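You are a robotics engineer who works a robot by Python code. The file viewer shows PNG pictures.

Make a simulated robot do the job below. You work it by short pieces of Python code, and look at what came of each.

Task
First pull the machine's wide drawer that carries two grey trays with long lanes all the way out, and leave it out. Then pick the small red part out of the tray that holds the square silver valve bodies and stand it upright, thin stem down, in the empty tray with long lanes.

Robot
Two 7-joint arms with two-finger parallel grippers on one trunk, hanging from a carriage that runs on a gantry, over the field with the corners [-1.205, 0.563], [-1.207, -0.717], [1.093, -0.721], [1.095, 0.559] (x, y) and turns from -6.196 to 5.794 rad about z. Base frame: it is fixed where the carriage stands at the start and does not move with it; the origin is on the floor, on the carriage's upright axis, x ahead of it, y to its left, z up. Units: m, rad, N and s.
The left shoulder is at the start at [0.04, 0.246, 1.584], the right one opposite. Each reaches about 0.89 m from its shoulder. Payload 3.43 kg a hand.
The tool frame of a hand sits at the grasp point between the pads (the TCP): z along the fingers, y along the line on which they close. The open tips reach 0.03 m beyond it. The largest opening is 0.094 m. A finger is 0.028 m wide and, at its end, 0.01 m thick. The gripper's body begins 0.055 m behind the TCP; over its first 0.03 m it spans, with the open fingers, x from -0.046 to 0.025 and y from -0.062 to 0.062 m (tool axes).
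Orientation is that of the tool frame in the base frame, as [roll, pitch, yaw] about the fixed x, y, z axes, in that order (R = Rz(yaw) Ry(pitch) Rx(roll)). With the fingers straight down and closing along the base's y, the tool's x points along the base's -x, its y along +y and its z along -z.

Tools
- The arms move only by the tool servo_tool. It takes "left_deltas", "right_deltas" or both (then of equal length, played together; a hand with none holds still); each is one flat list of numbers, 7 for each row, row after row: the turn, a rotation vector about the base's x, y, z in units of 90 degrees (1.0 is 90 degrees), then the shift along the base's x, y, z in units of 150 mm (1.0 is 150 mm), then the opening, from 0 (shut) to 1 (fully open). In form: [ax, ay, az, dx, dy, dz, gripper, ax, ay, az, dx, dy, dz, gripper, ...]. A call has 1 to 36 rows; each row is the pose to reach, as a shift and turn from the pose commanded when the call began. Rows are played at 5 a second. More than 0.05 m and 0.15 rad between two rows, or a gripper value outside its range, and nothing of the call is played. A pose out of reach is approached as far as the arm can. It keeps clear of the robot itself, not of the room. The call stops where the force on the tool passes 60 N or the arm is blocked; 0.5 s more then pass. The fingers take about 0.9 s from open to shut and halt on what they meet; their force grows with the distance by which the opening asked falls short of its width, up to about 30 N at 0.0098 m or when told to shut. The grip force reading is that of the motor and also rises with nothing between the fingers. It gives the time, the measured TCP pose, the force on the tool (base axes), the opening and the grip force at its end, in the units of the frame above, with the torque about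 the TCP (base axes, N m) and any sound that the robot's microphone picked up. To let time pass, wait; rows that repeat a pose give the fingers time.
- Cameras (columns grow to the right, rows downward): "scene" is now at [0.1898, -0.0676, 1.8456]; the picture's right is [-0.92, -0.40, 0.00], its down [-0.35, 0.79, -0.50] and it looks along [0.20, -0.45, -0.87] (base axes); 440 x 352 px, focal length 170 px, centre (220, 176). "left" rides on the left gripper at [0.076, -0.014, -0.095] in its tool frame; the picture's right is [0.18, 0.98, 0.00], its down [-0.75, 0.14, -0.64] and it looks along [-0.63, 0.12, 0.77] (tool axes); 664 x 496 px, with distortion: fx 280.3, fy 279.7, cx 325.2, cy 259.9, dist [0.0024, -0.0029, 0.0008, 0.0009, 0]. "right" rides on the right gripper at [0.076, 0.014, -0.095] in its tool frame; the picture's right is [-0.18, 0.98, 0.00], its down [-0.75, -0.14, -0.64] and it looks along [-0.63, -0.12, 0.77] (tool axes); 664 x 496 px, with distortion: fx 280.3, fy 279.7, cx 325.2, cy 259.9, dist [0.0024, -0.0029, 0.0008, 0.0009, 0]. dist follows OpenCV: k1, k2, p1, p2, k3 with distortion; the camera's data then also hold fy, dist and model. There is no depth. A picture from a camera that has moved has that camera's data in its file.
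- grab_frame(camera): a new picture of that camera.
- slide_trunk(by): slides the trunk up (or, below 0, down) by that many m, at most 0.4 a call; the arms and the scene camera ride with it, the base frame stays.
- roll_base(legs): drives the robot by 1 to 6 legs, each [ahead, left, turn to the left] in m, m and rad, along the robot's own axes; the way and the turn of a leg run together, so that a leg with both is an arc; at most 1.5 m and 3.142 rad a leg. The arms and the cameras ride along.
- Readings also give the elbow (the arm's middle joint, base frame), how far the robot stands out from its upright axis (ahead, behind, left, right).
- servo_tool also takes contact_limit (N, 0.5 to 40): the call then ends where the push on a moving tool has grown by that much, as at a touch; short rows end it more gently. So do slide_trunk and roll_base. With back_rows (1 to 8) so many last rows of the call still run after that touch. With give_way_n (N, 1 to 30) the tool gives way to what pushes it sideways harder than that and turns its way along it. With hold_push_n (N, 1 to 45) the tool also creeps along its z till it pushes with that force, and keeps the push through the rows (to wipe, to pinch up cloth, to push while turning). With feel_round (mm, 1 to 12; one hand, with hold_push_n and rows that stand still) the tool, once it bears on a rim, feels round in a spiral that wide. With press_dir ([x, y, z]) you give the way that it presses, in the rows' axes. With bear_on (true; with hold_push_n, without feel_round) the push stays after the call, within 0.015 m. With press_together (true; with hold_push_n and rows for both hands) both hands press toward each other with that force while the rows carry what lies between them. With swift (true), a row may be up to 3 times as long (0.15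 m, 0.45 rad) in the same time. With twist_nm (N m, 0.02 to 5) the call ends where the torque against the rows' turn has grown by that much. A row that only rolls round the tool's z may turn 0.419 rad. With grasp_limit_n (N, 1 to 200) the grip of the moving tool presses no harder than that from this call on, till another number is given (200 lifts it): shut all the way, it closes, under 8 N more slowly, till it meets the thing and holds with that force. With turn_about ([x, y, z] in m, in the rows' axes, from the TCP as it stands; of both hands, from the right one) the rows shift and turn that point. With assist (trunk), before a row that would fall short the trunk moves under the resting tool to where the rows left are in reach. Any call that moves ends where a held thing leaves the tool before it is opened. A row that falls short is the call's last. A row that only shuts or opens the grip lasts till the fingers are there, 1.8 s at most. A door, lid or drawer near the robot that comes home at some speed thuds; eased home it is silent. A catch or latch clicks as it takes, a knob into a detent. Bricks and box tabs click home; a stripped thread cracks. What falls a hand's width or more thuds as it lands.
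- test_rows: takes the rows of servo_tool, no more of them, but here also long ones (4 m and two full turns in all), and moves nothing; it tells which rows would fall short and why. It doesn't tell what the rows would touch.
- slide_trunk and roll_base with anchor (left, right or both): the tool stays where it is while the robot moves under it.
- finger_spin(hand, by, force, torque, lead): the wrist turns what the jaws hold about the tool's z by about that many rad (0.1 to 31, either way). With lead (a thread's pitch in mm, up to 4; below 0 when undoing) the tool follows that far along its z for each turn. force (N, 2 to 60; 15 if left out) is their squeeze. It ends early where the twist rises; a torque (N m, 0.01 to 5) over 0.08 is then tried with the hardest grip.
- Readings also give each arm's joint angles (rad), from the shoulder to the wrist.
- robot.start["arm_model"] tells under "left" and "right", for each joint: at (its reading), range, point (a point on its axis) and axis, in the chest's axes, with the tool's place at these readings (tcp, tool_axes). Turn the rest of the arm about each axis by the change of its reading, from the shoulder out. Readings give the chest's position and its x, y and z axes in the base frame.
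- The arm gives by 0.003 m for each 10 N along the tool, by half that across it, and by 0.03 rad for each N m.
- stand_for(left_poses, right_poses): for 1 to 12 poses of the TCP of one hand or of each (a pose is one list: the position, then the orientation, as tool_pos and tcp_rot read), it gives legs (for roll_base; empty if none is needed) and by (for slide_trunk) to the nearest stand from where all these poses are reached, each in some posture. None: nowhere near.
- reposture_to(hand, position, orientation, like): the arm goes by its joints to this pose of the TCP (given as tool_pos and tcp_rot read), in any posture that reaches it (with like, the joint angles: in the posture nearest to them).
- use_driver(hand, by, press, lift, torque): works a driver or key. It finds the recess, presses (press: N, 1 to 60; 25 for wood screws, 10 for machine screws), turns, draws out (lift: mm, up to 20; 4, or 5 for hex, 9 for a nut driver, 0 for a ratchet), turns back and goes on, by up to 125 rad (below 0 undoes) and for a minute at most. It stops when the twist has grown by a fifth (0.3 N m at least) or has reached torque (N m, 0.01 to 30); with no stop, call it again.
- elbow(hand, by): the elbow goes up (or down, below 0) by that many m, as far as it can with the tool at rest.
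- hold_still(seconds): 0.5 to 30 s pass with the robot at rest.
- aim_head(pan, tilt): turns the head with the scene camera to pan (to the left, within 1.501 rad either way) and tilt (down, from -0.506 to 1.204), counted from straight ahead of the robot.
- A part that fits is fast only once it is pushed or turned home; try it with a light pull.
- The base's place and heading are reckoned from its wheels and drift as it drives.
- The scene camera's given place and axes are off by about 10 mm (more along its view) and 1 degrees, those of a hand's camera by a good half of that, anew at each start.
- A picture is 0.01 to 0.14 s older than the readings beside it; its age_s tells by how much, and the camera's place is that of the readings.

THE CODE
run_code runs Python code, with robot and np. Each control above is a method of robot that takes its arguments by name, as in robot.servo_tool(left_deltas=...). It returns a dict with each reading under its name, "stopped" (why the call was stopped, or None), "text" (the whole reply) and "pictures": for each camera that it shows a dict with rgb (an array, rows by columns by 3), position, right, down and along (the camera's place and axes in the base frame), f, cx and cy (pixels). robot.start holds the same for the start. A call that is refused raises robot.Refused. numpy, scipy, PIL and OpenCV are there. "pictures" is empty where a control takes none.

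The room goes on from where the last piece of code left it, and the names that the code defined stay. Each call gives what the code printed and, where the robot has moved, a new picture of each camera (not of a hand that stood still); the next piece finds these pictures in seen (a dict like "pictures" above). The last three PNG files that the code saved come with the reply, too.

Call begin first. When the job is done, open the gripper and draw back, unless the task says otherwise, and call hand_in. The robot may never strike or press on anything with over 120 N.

Request:
begin()

```text
The code runs in /workdir/runs/start0.
time_s: 0.0
left_tool_pos: [0.4636, -0.0206, 1.1175]
left_tcp_rot: [3.141, -0.001, -3.141]
left_contact_force: [0.2, 0.2, 0.6]
left_ft_torque: [-0.01, 0.01, 0.03]
left_grip_width: 0.0941
left_finger_force: 0.0
left_joint angles: [0.281, -0.175, -0.536, 1.417, -0.014, -1.747, 0.574]
left_elbow: [0.1596, 0.1723, 1.2744]
right_tool_pos: [0.2625, -0.2912, 1.1268]
right_tcp_rot: [-3.14, 0.0, 3.14]
right_contact_force: [0.4, 0.5, 0.0]
right_ft_torque: [-0.01, 0.01, -0.03]
right_grip_width: 0.0941
right_finger_force: 0.1
right_joint angles: [-0.49, -0.049, 0.134, 2.276, 0.096, -1.784, -0.234]
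right_elbow: [-0.0912, -0.2337, 1.2725]
trunk travel left (down, up): [-0.738, 0.043]
robot x, y, heading: [-0.0012, -0.0013, 0.005]
stands out: [0.516, 0.159, 0.313, 0.353]
chest position: [0.0002, 0.0003, 1.584]
chest axes: [[1.0, 0.0, 0.0], [0.0, 1.0, 0.0], [0.0, 0.0, 1.0]]
head pan, tilt: [-1.155, 1.052]
at 0 s; pictures: scene, right, left
```

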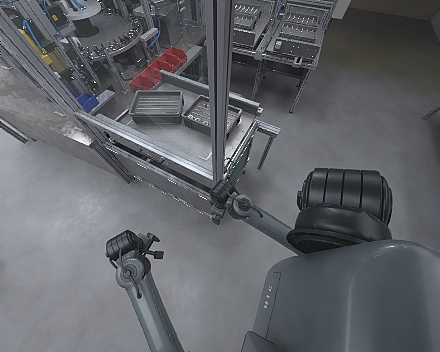

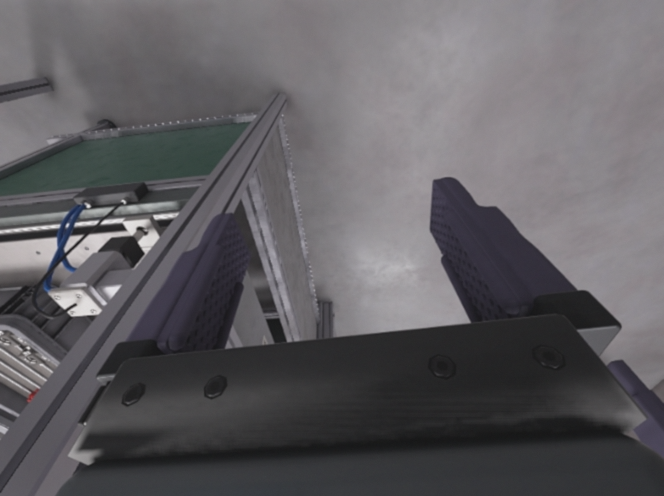

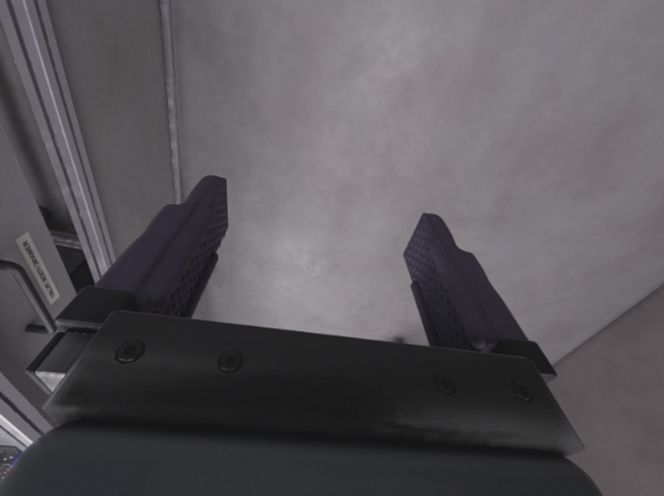

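```python
from PIL import Image
import cv2, json
print({k:(v if k not in('pictures',) else None) for k,v in robot.start.items()})
p=robot.start['pictures']
for k in p: print(k,{a:b for a,b in p[k].items() if a!='rgb'})
im=Image.fromarray(p['scene']['rgb']).resize((1320,1056),Image.LANCZOS); im.save('s.png')
im=Image.fromarray(p['scene']['rgb']).crop((80,50,300,230)).resize((1320,1080),Image.LANCZOS); im.save('s2.png')
```

```text
{'stopped': None, 'text': 'time_s: 0.0\nleft_tool_pos: [0.4636, -0.0206, 1.1175]\nleft_tcp_rot: [3.141, -0.001, -3.141]\nleft_contact_force: [0.2, 0.2, 0.6]\nleft_ft_torque: [-0.01, 0.01, 0.03]\nleft_grip_width: 0.0941\nleft_finger_force: 0.0\nleft_joint angles: [0.281, -0.175, -0.536, 1.417, -0.014, -1.747, 0.574]\nleft_elbow: [0.1596, 0.1723, 1.2744]\nright_tool_pos: [0.2625, -0.2912, 1.1268]\nright_tcp_rot: [-3.14, 0.0, 3.14]\nright_contact_force: [0.4, 0.5, 0.0]\nright_ft_torque: [-0.01, 0.01, -0.03]\nright_grip_width: 0.0941\nright_finger_force: 0.1\nright_joint angles: [-0.49, -0.049, 0.134, 2.276, 0.096, -1.784, -0.234]\nright_elbow: [-0.0912, -0.2337, 1.2725]\ntrunk travel left (down, up): [-0.738, 0.043]\nrobot x, y, heading: [-0.0012, -0.0013, 0.005]\nstands out: [0.516, 0.159, 0.313, 0.353]\nchest position: [0.0002, 0.0003, 1.584]\nchest axes: [[1.0, 0.0, 0.0], [0.0, 1.0, 0.0], [0.0, 0.0, 1.0]]\nhead pan, tilt: [-1.155, 1.052]', 'time_s': 0.0, 'left_tool_pos': [0.4636, -0.0206, 1.1175], 'left_tcp_rot': [3.141, -0.001, -3.141], 'left_contact_force': [0.2, 0.2, 0.6], 'left_ft_torque': [-0.01, 0.01, 0.03], 'left_grip_width': 0.0941, 'left_finger_force': 0.0, 'left_joint angles': [0.281, -0.175, -0.536, 1.417, -0.014, -1.747, 0.574], 'left_elbow': [0.1596, 0.1723, 1.2744], 'right_tool_pos': [0.2625, -0.2912, 1.1268], 'right_tcp_rot': [-3.14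, 0.0, 3.14], 'right_contact_force': [0.4, 0.5, 0.0], 'right_ft_torque': [-0.01, 0.01, -0.03], 'right_grip_width': 0.0941, 'right_finger_force': 0.1, 'right_joint angles': [-0.49, -0.049, 0.134, 2.276, 0.096, -1.784, -0.234], 'right_elbow': [-0.0912, -0.2337, 1.2725], 'trunk travel left (down, up)': [-0.738, 0.043], 'robot x, y, heading': [-0.0012, -0.0013, 0.005], 'stands out': [0.516, 0.159, 0.313, 0.353], 'chest position': [0.0002, 0.0003, 1.584], 'chest axes': [[1.0, 0.0, 0.0], [0.0, 1.0, 0.0], [0.0, 0.0, 1.0]], 'head pan, tilt': [-1.155, 1.052], 'pictures': None, 'arm_model': {'left': {'at': [0.28065, -0.17488, -0.53494, 1.41686, -0.01484, -1.74638, 0.57491], 'range': [[-1.15192, 2.96706], [-0.40143, 2.56563], [-2.56563, 2.56563], [0.03491, 2.51327], [-1.46608, 1.46608], [-2.00713, 2.00713], [-3.00197, 3.00197]], 'point': [[0.04, 0.1732, 0.0], [0.04, 0.2462, 0.0], [0.0677, 0.2285, -0.0962], [0.1575, 0.1715, -0.3104], [0.3982, 0.0205, -0.2918], [0.4628, -0.0213, -0.2781], [0.4628, -0.0213, -0.3331]], 'axis': [[0.0, -1.0, 0.0], [0.9609, 0.0, 0.2771], [-0.2728, 0.1741, 0.9462], [-0.5314, -0.8471, 0.0026], [-0.1466, 0.095, 0.9846], [-0.5437, -0.8393, 0.0], [0.0, 0.0001, 1.0]], 'slides': [False, False, False, False, False, False, False], 'tcp': [0.4628, -0.0213, -0.4681], 'tool_axes': [[-1.0, -0.0001, 0.0], [-0.0001, 1.0, -0.0001], [0.0, -0.0001, -1.0]]}, 'right': {'at': [-0.49009, -0.04904, 0.13422, 2.27504, 0.09512, -1.78408, -0.23475], 'range': [[-1.15192, 2.96706], [-0.40143, 2.56563], [-2.56563, 2.56563], [0.03491, 2.51327], [-1.46608, 1.46608], [-2.00713, 2.00713], [-3.00197, 3.00197]], 'point': [[0.04, -0.1732, 0.0], [0.04, -0.2462, 0.0], [-0.0078, -0.2412, -0.0895], [-0.0921, -0.2337, -0.3133], [0.1885, -0.2731, -0.2842], [0.2628, -0.2909, -0.2677], [0.2628, -0.2909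, -0.3227]], 'axis': [[0.0, -1.0, 0.0], [-0.8823, 0.0, 0.4708], [-0.4702, 0.0491, -0.8812], [-0.141, -0.9898, 0.0201], [0.2058, -0.0492, -0.9774], [-0.2324, -0.9726, 0.0], [0.0, 0.0, -1.0]], 'slides': [False, False, False, False, False, False, False], 'tcp': [0.2628, -0.2909, -0.4577], 'tool_axes': [[-1.0, -0.0001, 0.0], [-0.0001, 1.0, 0.0], [0.0, 0.0, -1.0]]}}}
scene {'position': array([ 0.1898, -0.0676,  1.8456]), 'right': array([-0.9153, -0.4028,  0.    ]), 'down': array([-0.3498,  0.7948, -0.4959]), 'along': array([ 0.1997, -0.4539, -0.8684]), 'f': 169.5, 'cx': 220.0, 'cy': 176.0, 'age_s': 0.049}
right {'position': array([ 0.187 , -0.2753,  1.2229]), 'right': array([1.839e-01, 9.829e-01, 2.000e-04]), 'down': array([ 0.753 , -0.1411,  0.6428]), 'along': array([ 0.6319, -0.118 , -0.7661]), 'f': 280.3, 'cx': 325.2, 'cy': 259.9, 'fy': 279.7, 'dist': array([ 0.0024, -0.0029,  0.0008,  0.0009,  0.    ]), 'model': 'radial', 'age_s': 0.033}
left {'position': array([ 0.3871, -0.0351,  1.2108]), 'right': array([-1.837e-01,  9.830e-01,  6.000e-04]), 'down': array([0.7537, 0.1405, 0.6419]), 'along': array([ 0.6309,  0.1184, -0.7668]), 'f': 280.3, 'cx': 325.2, 'cy': 259.9, 'fy': 279.7, 'dist': array([ 0.0024, -0.0029,  0.0008,  0.0009,  0.    ]), 'model': 'radial', 'age_s': 0.017}
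at 0 s; pictures: s.png, s2.png
```

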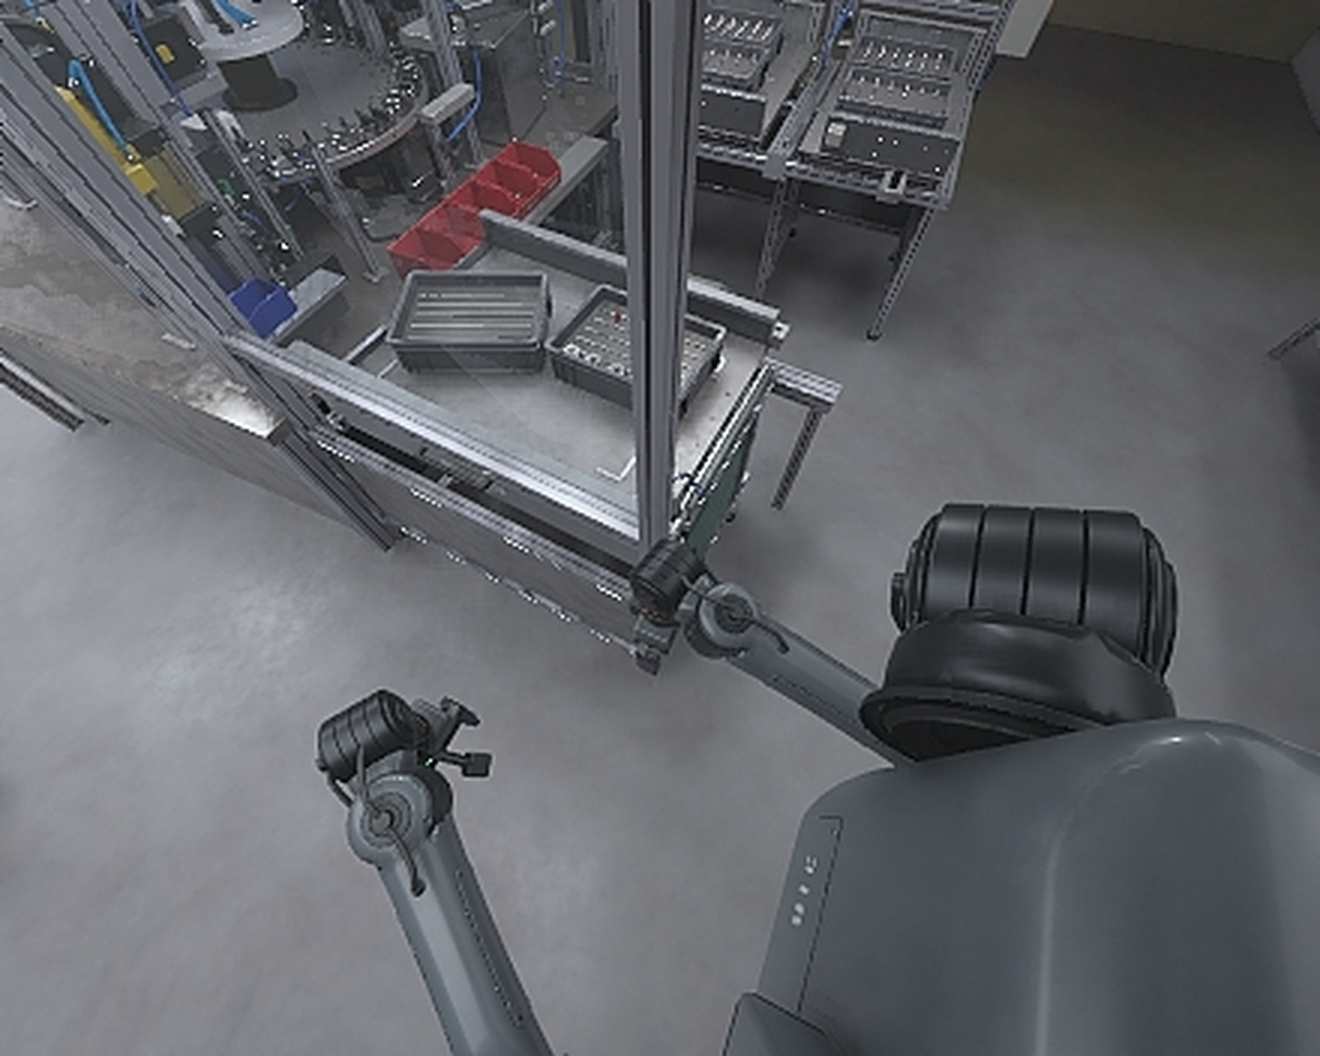

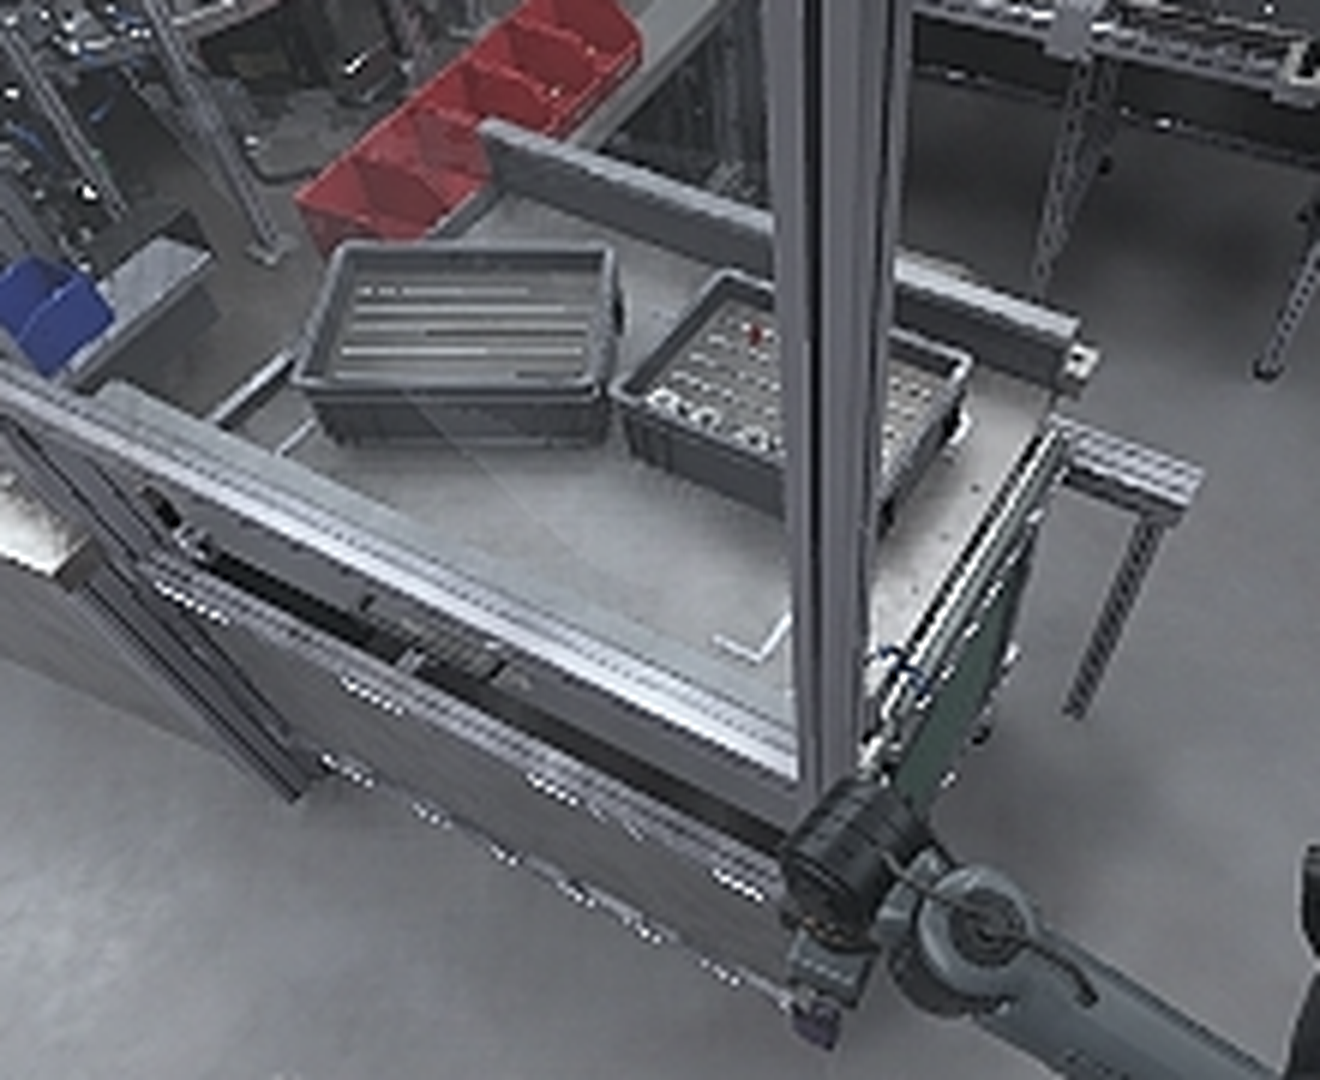

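```python
from scipy.spatial.transform import Rotation as Rot
def ray(p,u,v):
    if 'dist' in p:
        K=np.array([[p['f'],0,p['cx']],[0,p['fy'],p['cy']],[0,0,1]])
        x,y=cv2.undistortPoints(np.array([[[u,v]]],float),K,np.array(p['dist'],float))[0,0]
    else:
        x=(u-p['cx'])/p['f'];y=(v-p['cy'])/p['f']
    d=np.array(p['along'])+x*np.array(p['right'])+y*np.array(p['down'])
    return np.array(p['position']),d/np.linalg.norm(d)
def onp(p,u,v,ax,val):
    o,d=ray(p,u,v); return o+d*(val-o[ax])/d[ax]
def onz(p,u,v,z): return onp(p,u,v,2,z)
def proj(p,X):
    d=np.array(X,float)-p['position']; z=d@p['along']; x=d@p['right']/z; y=d@p['down']/z
    if 'dist' in p:
        k1,k2,p1,p2,k3=p['dist']; r2=x*x+y*y; s=1+k1*r2+k2*r2*r2
        x,y=x*s+2*p1*x*y+p2*(r2+2*x*x), y*s+p1*(r2+2*y*y)+2*p2*x*y
    return np.array([p['cx']+p['f']*x,p['cy']+p.get('fy',p['f'])*y])
def tri(*obs):
    A=np.zeros((3,3));b=np.zeros(3)
    for p,u,v in obs:
        o,d=ray(p,u,v);M=np.eye(3)-np.outer(d,d);A+=M;b+=M@o
    X=np.linalg.solve(A,b)
    return X,[np.round(proj(p,X)-[u,v],1) for p,u,v in obs]
def show(p,name,box=None,s=3,grid=0,gam=1.0):
    a=p['rgb']
    if gam!=1: a=(255*(a/255.)**gam).astype(np.uint8)
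    im=Image.fromarray(a)
    if box is None: box=(0,0,im.width,im.height)
    im=im.crop(box); im=im.resize((int(im.width*s),int(im.height*s)),Image.BICUBIC)
    if grid:
        from PIL import ImageDraw
        d=ImageDraw.Draw(im)
        for u in range(-(-box[0]//grid)*grid,box[2],grid):
            x=(u-box[0]+.5)*s; d.line([(x,0),(x,8)],fill=(255,255,0)); d.text((x+2,8),str(u),fill=(255,255,0))
            for v in range(-(-box[1]//grid)*grid,box[3],grid):
                y=(v-box[1]+.5)*s; d.line([(x-2,y),(x+2,y)],fill=(0,255,0)); d.line([(x,y-2),(x,y+2)],fill=(0,255,0))
        for v in range(-(-box[1]//grid)*grid,box[3],grid):
            y=(v-box[1]+.5)*s; d.line([(0,y),(8,y)],fill=(255,255,0)); d.text((10,y-5),str(v),fill=(255,255,0))
    im.save(name)
def grab(c): 
    return robot.grab_frame(camera=c)['pictures'][c]
S0=robot.start['pictures']['scene'];L0=robot.start['pictures']['left'];R0=robot.start['pictures']['right']
print(onz(S0,130,183,0),onz(S0,216,219,0), onz(R0,283,97,0), onz(R0,325,303,0))
r=robot.aim_head(pan=-0.6,tilt=0.8); A=grab('scene'); show(A,'a.png')
r=robot.aim_head(pan=0.8,tilt=0.7); B=grab('scene'); show(B,'b.png',s=2)
r=robot.aim_head(pan=-1.3,tilt=0.5); C=grab('scene'); show(C,'c.png')
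print(r['text'])
```

```text
[ 1.58353914e+00 -4.97814446e-01 -2.22044605e-16] [ 0.43587945 -0.51825693  0.        ] [ 0.36389939 -0.47265164  0.        ] [ 1.55776025 -0.53278078  0.        ]
time_s: 5.7
left_tool_pos: [0.4637, -0.0206, 1.1175]
left_tcp_rot: [3.141, -0.001, -3.141]
left_contact_force: [0.0, 0.6, 0.6]
left_ft_torque: [-0.01, -0.02, -0.01]
left_grip_width: 0.0941
left_finger_force: 0.0
left_joint angles: [0.281, -0.175, -0.536, 1.417, -0.014, -1.747, 0.574]
left_elbow: [0.1589, 0.1716, 1.2734]
right_tool_pos: [0.2625, -0.2911, 1.1268]
right_tcp_rot: [-3.14, 0.0, 3.14]
right_contact_force: [0.6, 0.5, 0.2]
right_ft_torque: [-0.01, -0.01, 0.01]
right_grip_width: 0.0941
right_finger_force: 0.1
right_joint angles: [-0.49, -0.049, 0.134, 2.276, 0.096, -1.784, -0.234]
right_elbow: [-0.0912, -0.2337, 1.2725]
trunk travel left (down, up): [-0.738, 0.043]
robot x, y, heading: [-0.0012, -0.0013, 0.005]
stands out: [0.516, 0.159, 0.313, 0.353]
chest position: [0.0002, 0.0003, 1.584]
chest axes: [[1.0, 0.0, 0.0], [0.0, 1.0, 0.0], [0.0, 0.0, 1.0]]
head pan, tilt: [-1.299, 0.499]
at 6 s; pictures: scene, a.png, b.png, c.png
```

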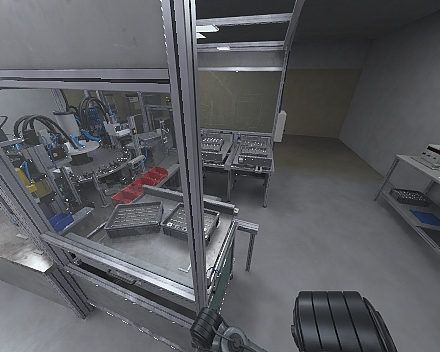

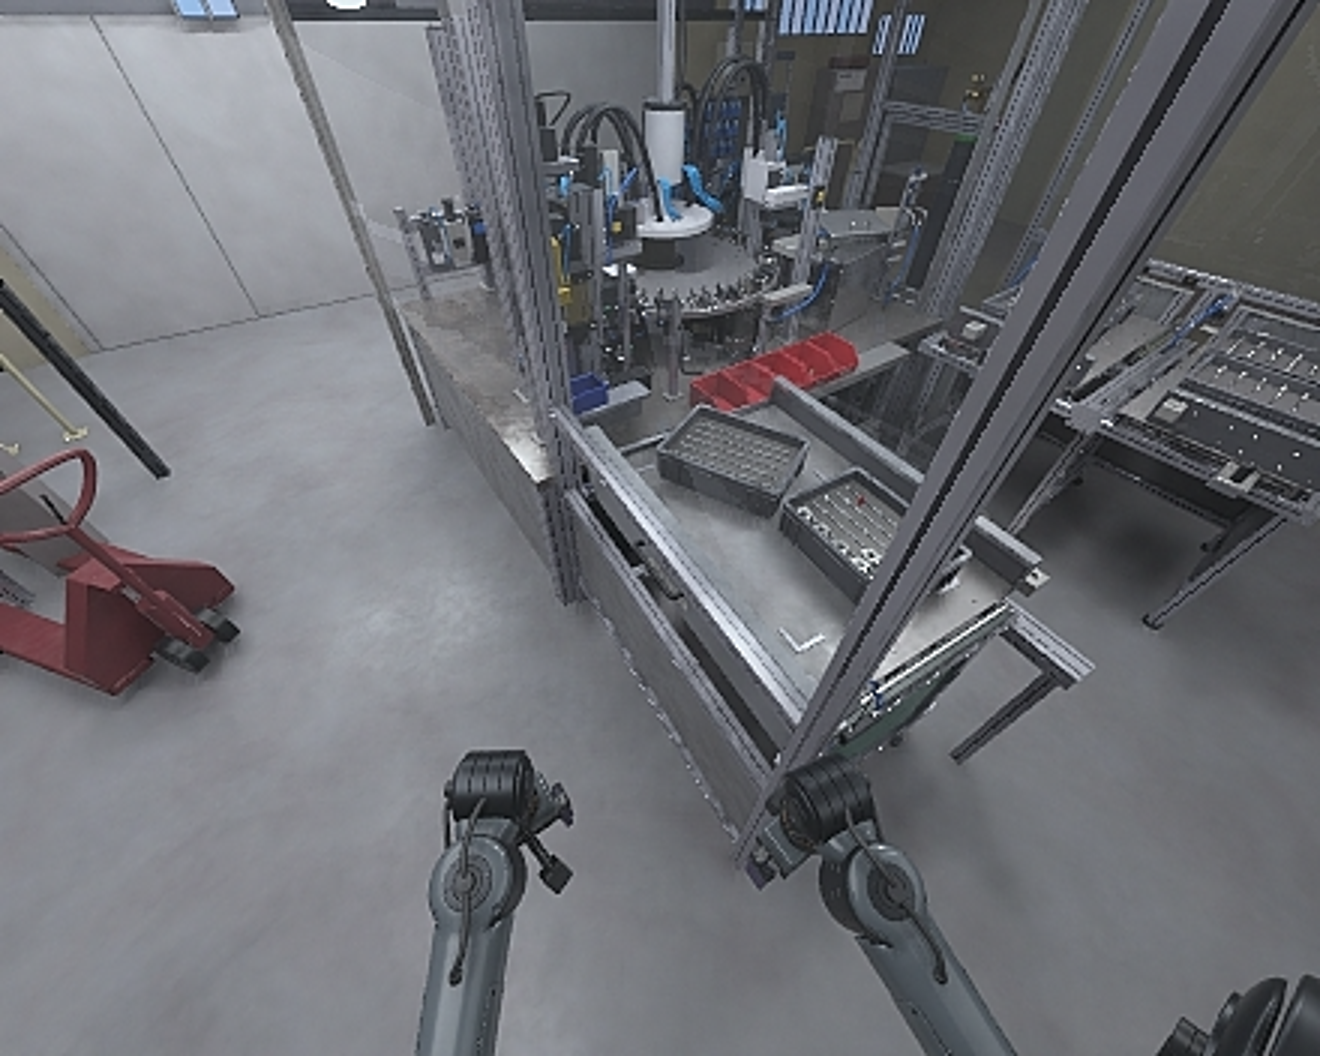

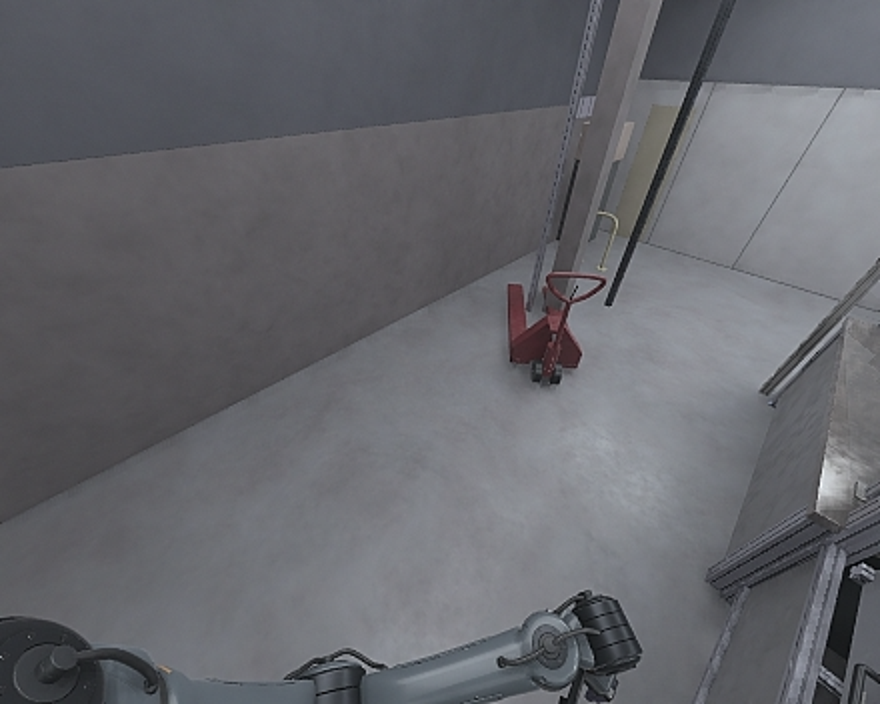

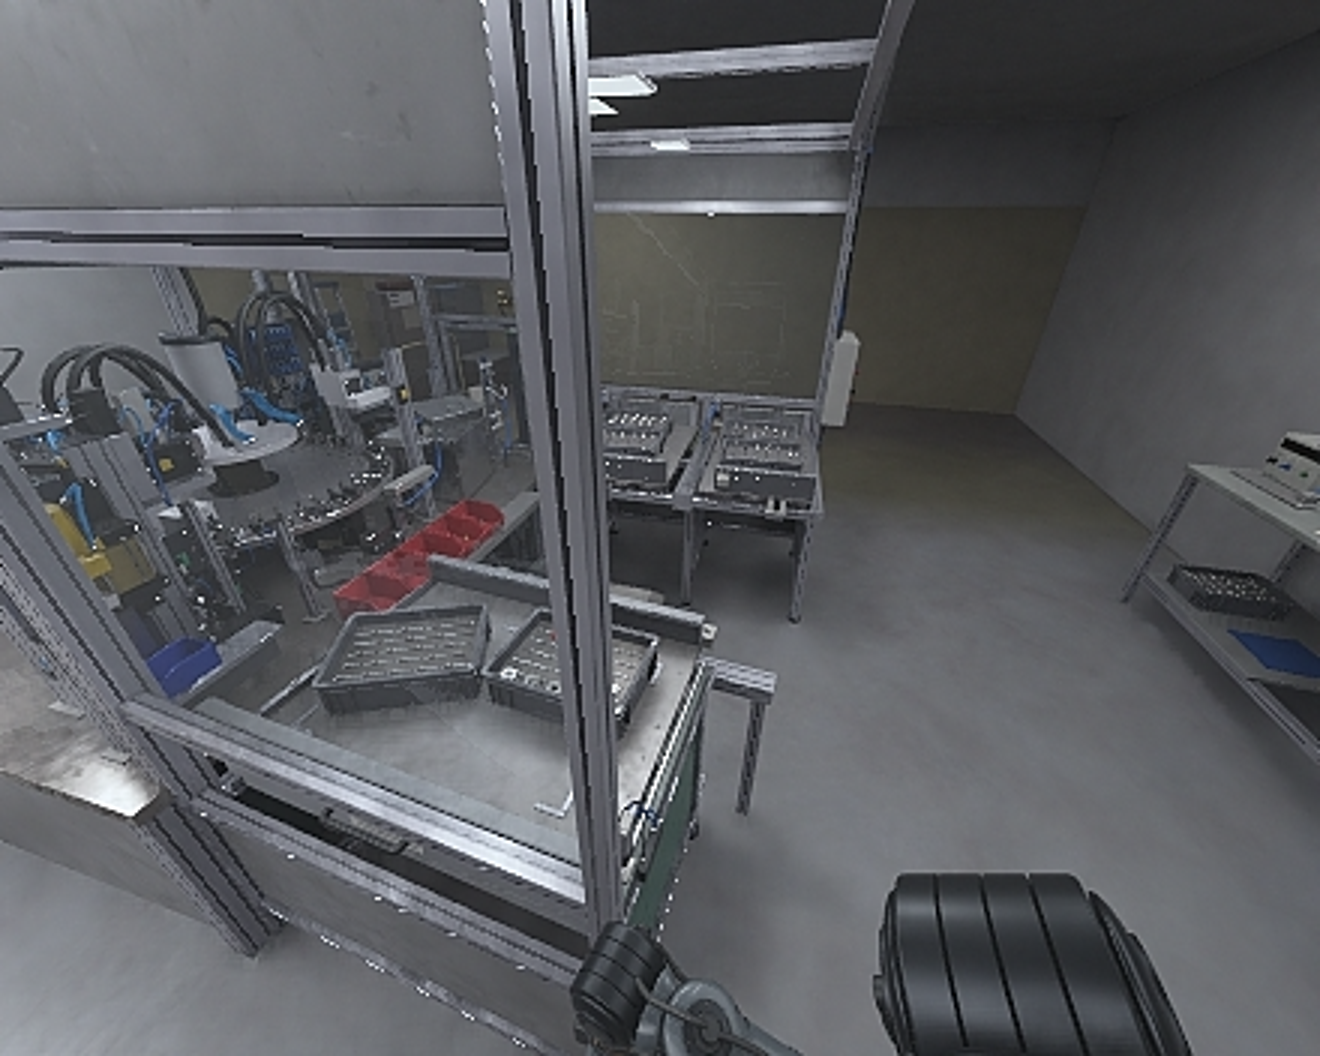

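```python
print('truck',onz(A,68,222,0),onz(B,273,192,0),'wall',onz(B,0,260,0),onz(B,200,160,0))
def st(r,h=None):
    out=[f"t={r['time_s']} stopped={r['stopped']}"]
    for k in (['left','right'] if h is None else [h]):
        out.append(f"{k}: pos {r[k+'_tool_pos']} rot {r[k+'_tcp_rot']} F {r[k+'_contact_force']} T {r[k+'_ft_torque']} w {r[k+'_grip_width']} gf {r[k+'_finger_force']} q {r[k+'_joint angles']} elb {r[k+'_elbow']}")
    out.append(f"base {r['robot x, y, heading']} chest {r['chest position']} trunk {r['trunk travel left (down, up)']} out {r['stands out']}")
    known=('time_s','left_','right_','trunk','robot x','stands','chest','head')
    for l in r['text'].split('\n'):
        if not l.startswith(known): out.append(l)
    print('\n'.join(out))
r=robot.roll_base(legs=[[0,0.45,0],[0,0,-np.pi/2]]); st(r)
r=robot.aim_head(pan=0.6,tilt=0.7); D=grab('scene'); show(D,'a.png')
```

```text
truck [2.13649971e+00 8.84682088e-01 2.22044605e-16] [2.09481785 0.81855252 0.        ] wall [-0.91166946  2.30987472  0.        ] [1.83132518e+00 2.27532942e+00 2.22044605e-16]
t=12.1 stopped=None
left: pos [-0.0098, -0.0118, 1.1158] rot [3.139, 0.0, 1.598] F [0.3, -0.6, 0.6] T [0.03, -0.01, 0.01] w 0.0941 gf 0.1 q [0.281, -0.175, -0.536, 1.415, -0.014, -1.747, 0.576] elb [0.1782, 0.2962, 1.2765]
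right: pos [-0.2845, 0.18, 1.1269] rot [3.14, -0.001, 1.599] F [-0.3, -0.2, 0.7] T [-0.03, 0.01, 0.0] w 0.0941 gf 0.1 q [-0.49, -0.051, 0.134, 2.276, 0.096, -1.784, -0.236] elb [-0.2369, 0.5352, 1.2703]
base [-0.006, 0.4515, -1.547] chest [-0.0018, 0.4502, 1.5849] trunk [-0.738, 0.043] out [0.516, 0.159, 0.313, 0.353]
at 14 s; pictures: scene, right, left, a.png
```

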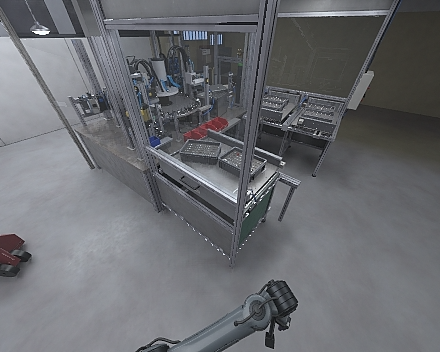

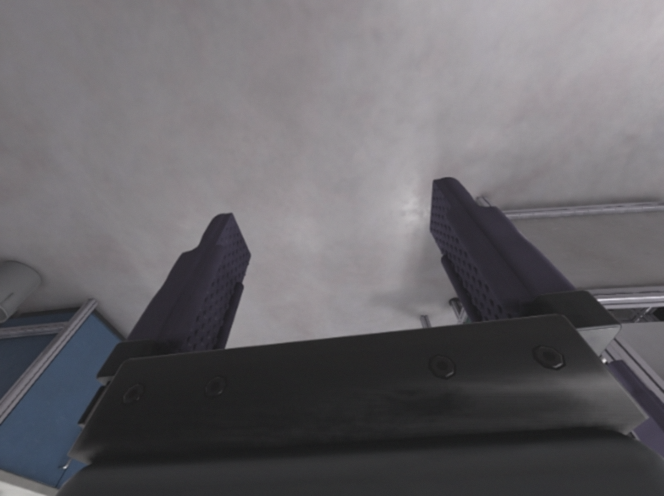

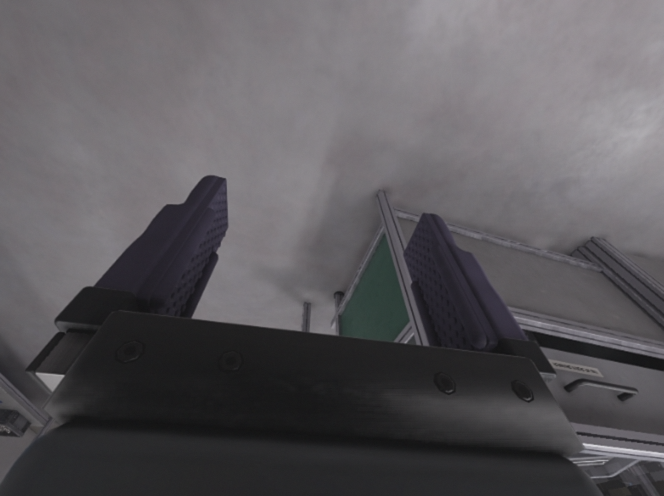

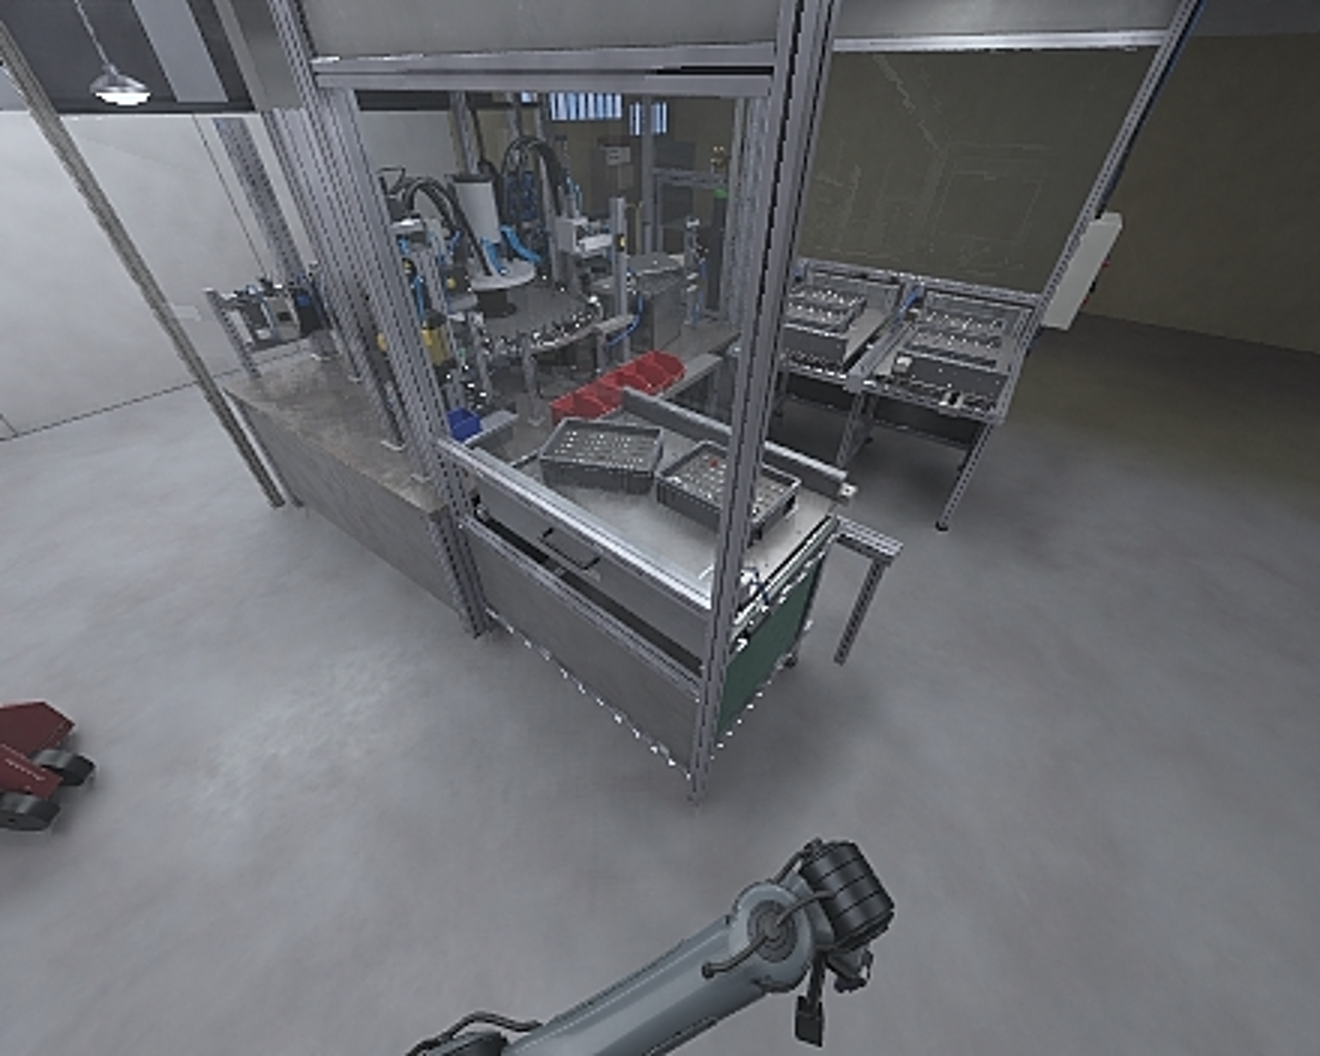

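```python
r=robot.roll_base(legs=[[0,0,-0.024],[0,0.9,0]]); st(r)
r=robot.aim_head(pan=0.0,tilt=0.8); E=grab('scene'); show(E,'a.png',grid=20)
show(D,'b.png',box=(140,120,300,240),s=8,grid=10)
```

```text
t=19.2 stopped=None
left: pos [0.8806, -0.0083, 1.1166] rot [-3.141, -0.001, 1.577] F [1.1, 0.3, 0.5] T [0.01, 0.02, -0.02] w 0.0941 gf 0.1 q [0.281, -0.175, -0.534, 1.417, -0.016, -1.745, 0.574] elb [1.0706, 0.2981, 1.2739]
right: pos [0.6093, 0.1895, 1.1266] rot [-3.141, 0.0, 1.576] F [-0.1, 0.2, -0.9] T [0.0, 0.07, 0.0] w 0.0941 gf 0.1 q [-0.49, -0.049, 0.134, 2.276, 0.094, -1.784, -0.234] elb [0.6643, 0.5453, 1.2696]
base [0.902, 0.4522, -1.568] chest [0.8984, 0.4542, 1.5847] trunk [-0.737, 0.044] out [0.516, 0.159, 0.313, 0.352]
at 21 s; pictures: scene, right, left, a.png, b.png
```

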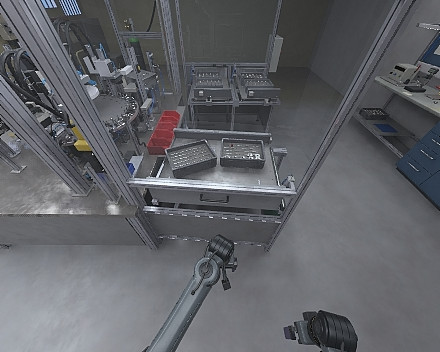

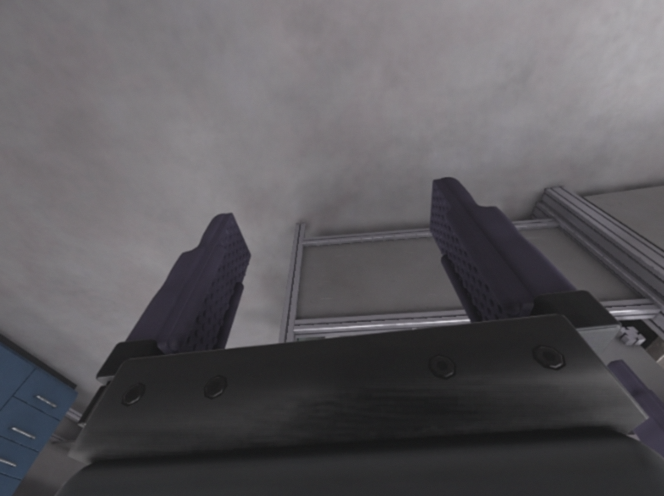

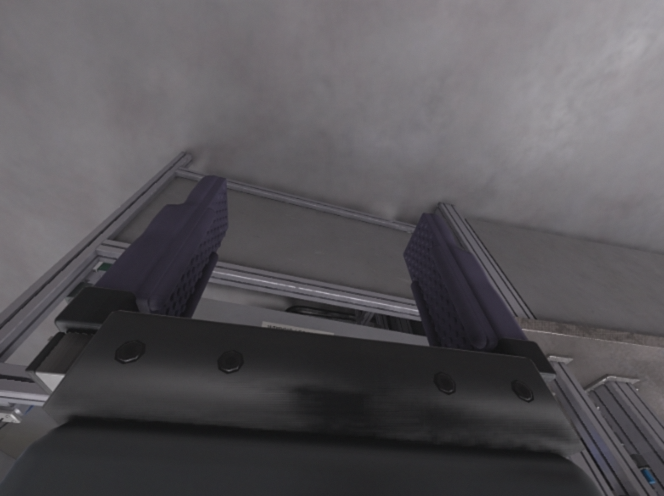

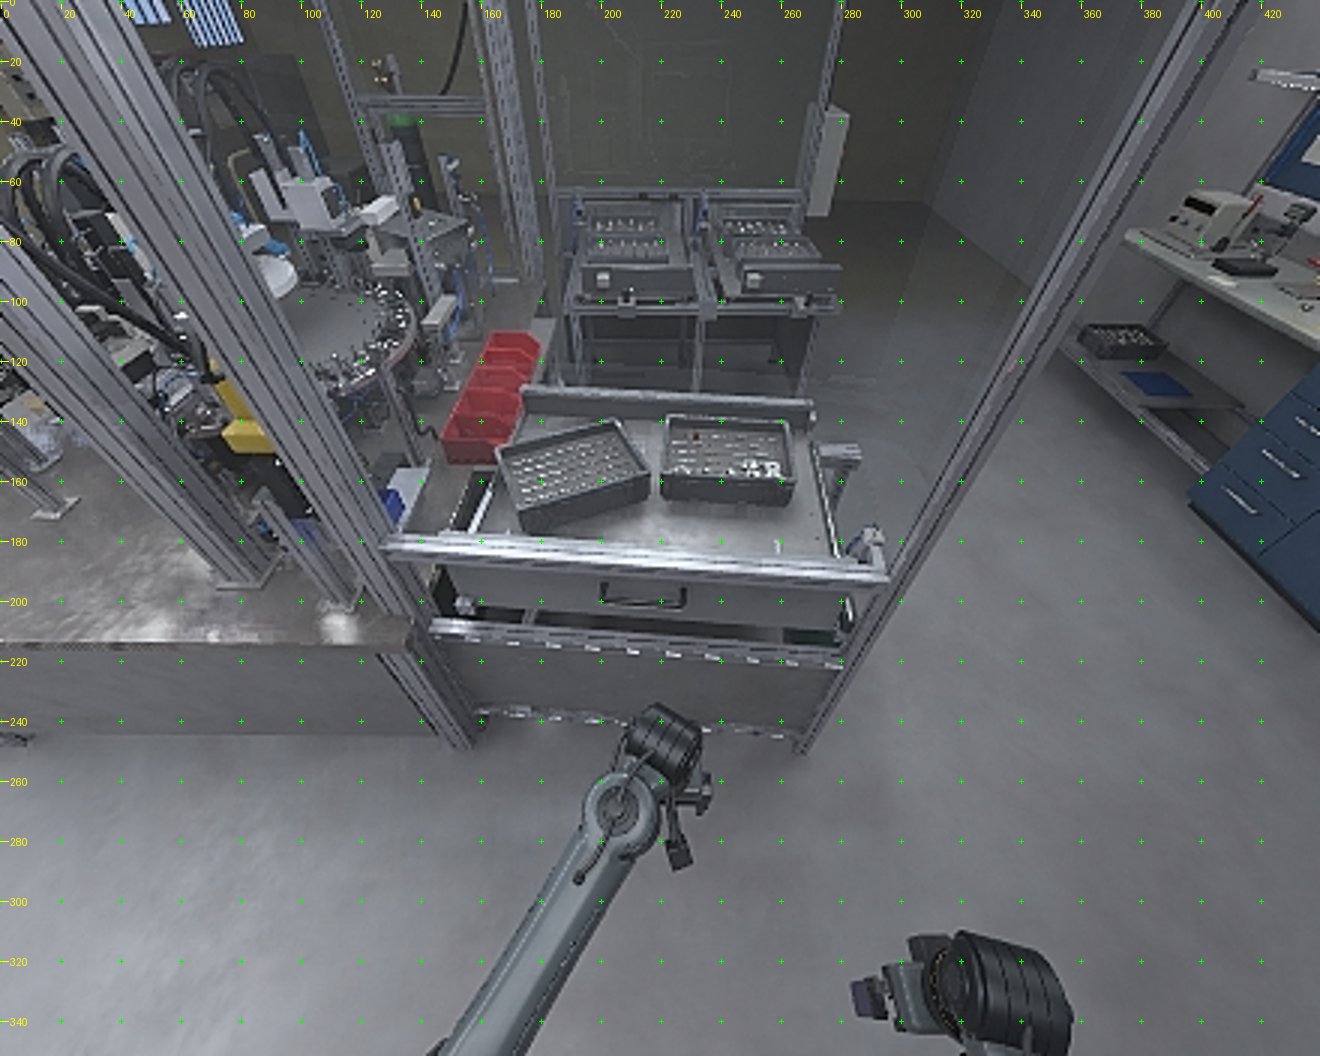

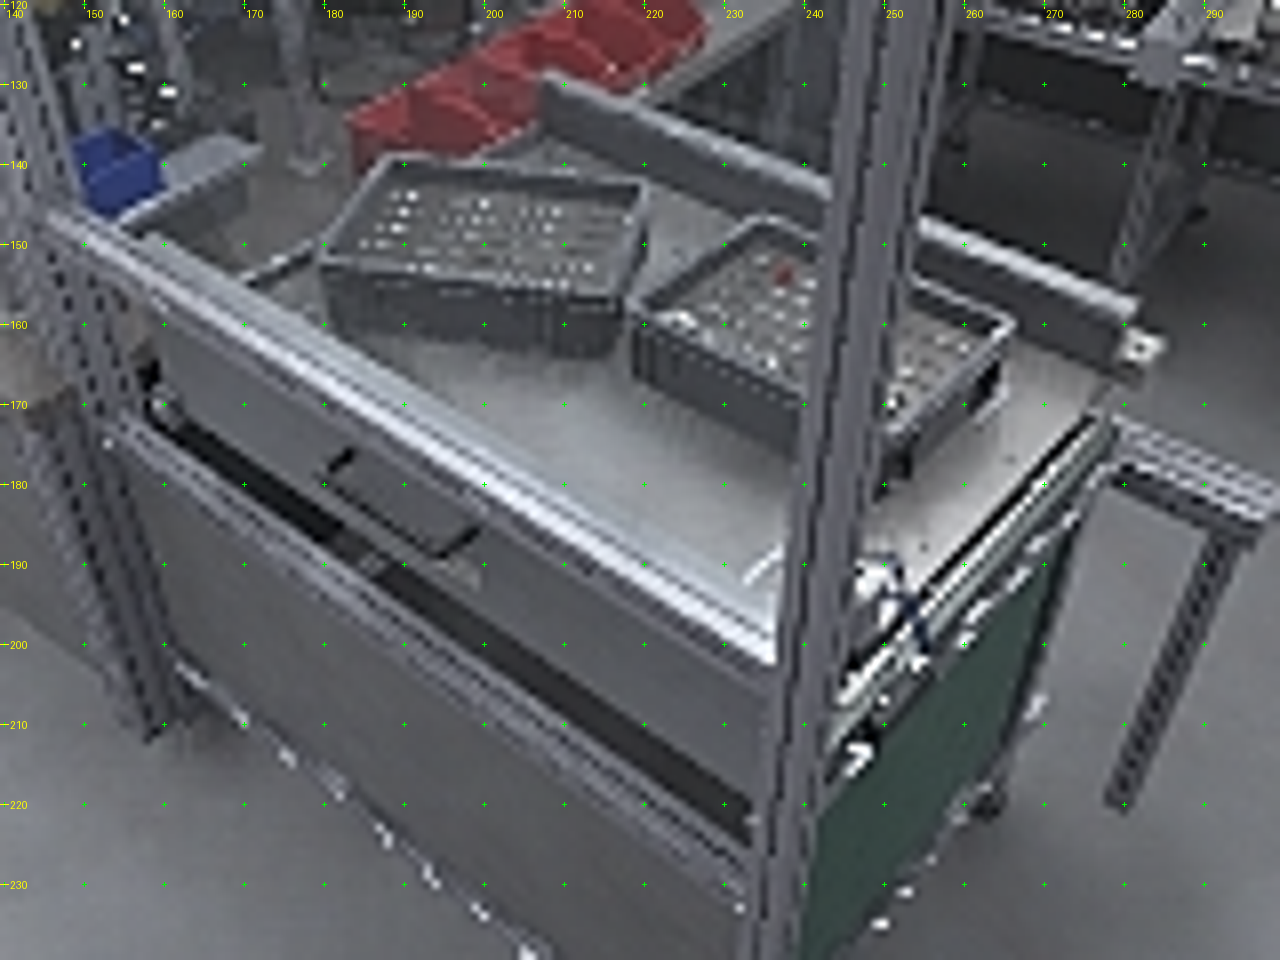

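```python
show(E,'a.png',box=(120,120,300,240),s=7,grid=10)
print('hL',tri((D,179.5,180),(E,200.5,199.5)))
print('hR',tri((D,194,189),(E,227,201.5)))
print('hLbase',tri((D,183,176),(E,201,194.5)))
print('hRbase',tri((D,199,186),(E,227.5,196)))
print('red',tri((D,237.5,154),(E,231,145)))
print('rail R',tri((D,236,202),(E,295,193)))
print('rail L',tri((D,146,148),(E,128,181.5)))
print('back L',tri((D,207.5,129),(E,174,128.5)))
print('back R',tri((D,281,157.5),(E,270,133.5)))
print('trayL FL',tri((D,179.5,152),(E,172,168)),tri((D,219,157),(E,215.5,156)),tri((D,220,142.5),(E,204.5,140)),tri((D,188,139),(E,165,150)))
print('trayR',tri((D,218,158),(E,220,158.5)),tri((D,234,146.5),(E,222,138.5)),tri((D,266,160),(E,263,140)))
print(onz(E,153,249,0),onz(E,267,251,0))
```

```text
hL (array([ 1.04395071, -0.52361996,  0.85563373]), [array([ 0.6, -1.1]), array([0. , 1.6])])
hR (array([ 0.85182459, -0.50808949,  0.85923998]), [array([ 0.5, -0.8]), array([0. , 1.1])])
hLbase (array([ 1.04280397, -0.56586831,  0.86906864]), [array([ 0.3, -0.6]), array([-0. ,  0.8])])
hRbase (array([ 0.84657548, -0.56477643,  0.85229788]), [array([ 0.4, -0.7]), array([0. , 0.9])])
red (array([ 0.80024991, -1.12928932,  0.90885952]), [array([ 0.2, -0.6]), array([-0. ,  0.7])])
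rail R (array([ 0.420652  , -0.47506554,  1.00645083]), [array([ 0.3, -0.6]), array([0. , 0.8])])
rail L (array([ 1.52581289, -0.55955749,  1.00795957]), [array([ 0.5, -1. ]), array([0. , 1.7])])
back L (array([ 1.3730756 , -1.33675446,  0.95975813]), [array([ 0.2, -0.6]), array([0.1, 0.8])])
back R (array([ 0.39818032, -1.30437463,  0.92698024]), [array([ 0.2, -0.5]), array([-0. ,  0.6])])
trayL FL (array([ 1.28230975, -0.76707757,  0.94301203]), [array([ 0.3, -0.8]), array([0. , 1.1])]) (array([ 0.94525318, -0.99634605,  0.88442166]), [array([ 0.2, -0.4]), array([-0. ,  0.5])]) (array([ 1.05236322, -1.16127617,  0.94599896]), [array([ 0.1, -0.3]), array([0. , 0.4])]) (array([ 1.38971763, -1.00041739,  0.95152896]), [array([ 0. , -0.1]), array([-0. ,  0.2])])
trayR (array([ 0.90410143, -0.92065239,  0.92437348]), [array([ 0., -0.]), array([-0.,  0.])]) (array([ 0.885932  , -1.19251547,  0.9396723 ]), [array([ 0.2, -0.5]), array([-0. ,  0.6])]) (array([ 0.49664902, -1.16013529,  0.94151629]), [array([ 0.3, -0.9]), array([-0.,  1.])])
[ 1.62722179 -0.50429586  0.        ] [ 0.39767958 -0.48861155  0.        ]
at 21 s; pictures: a.png
```

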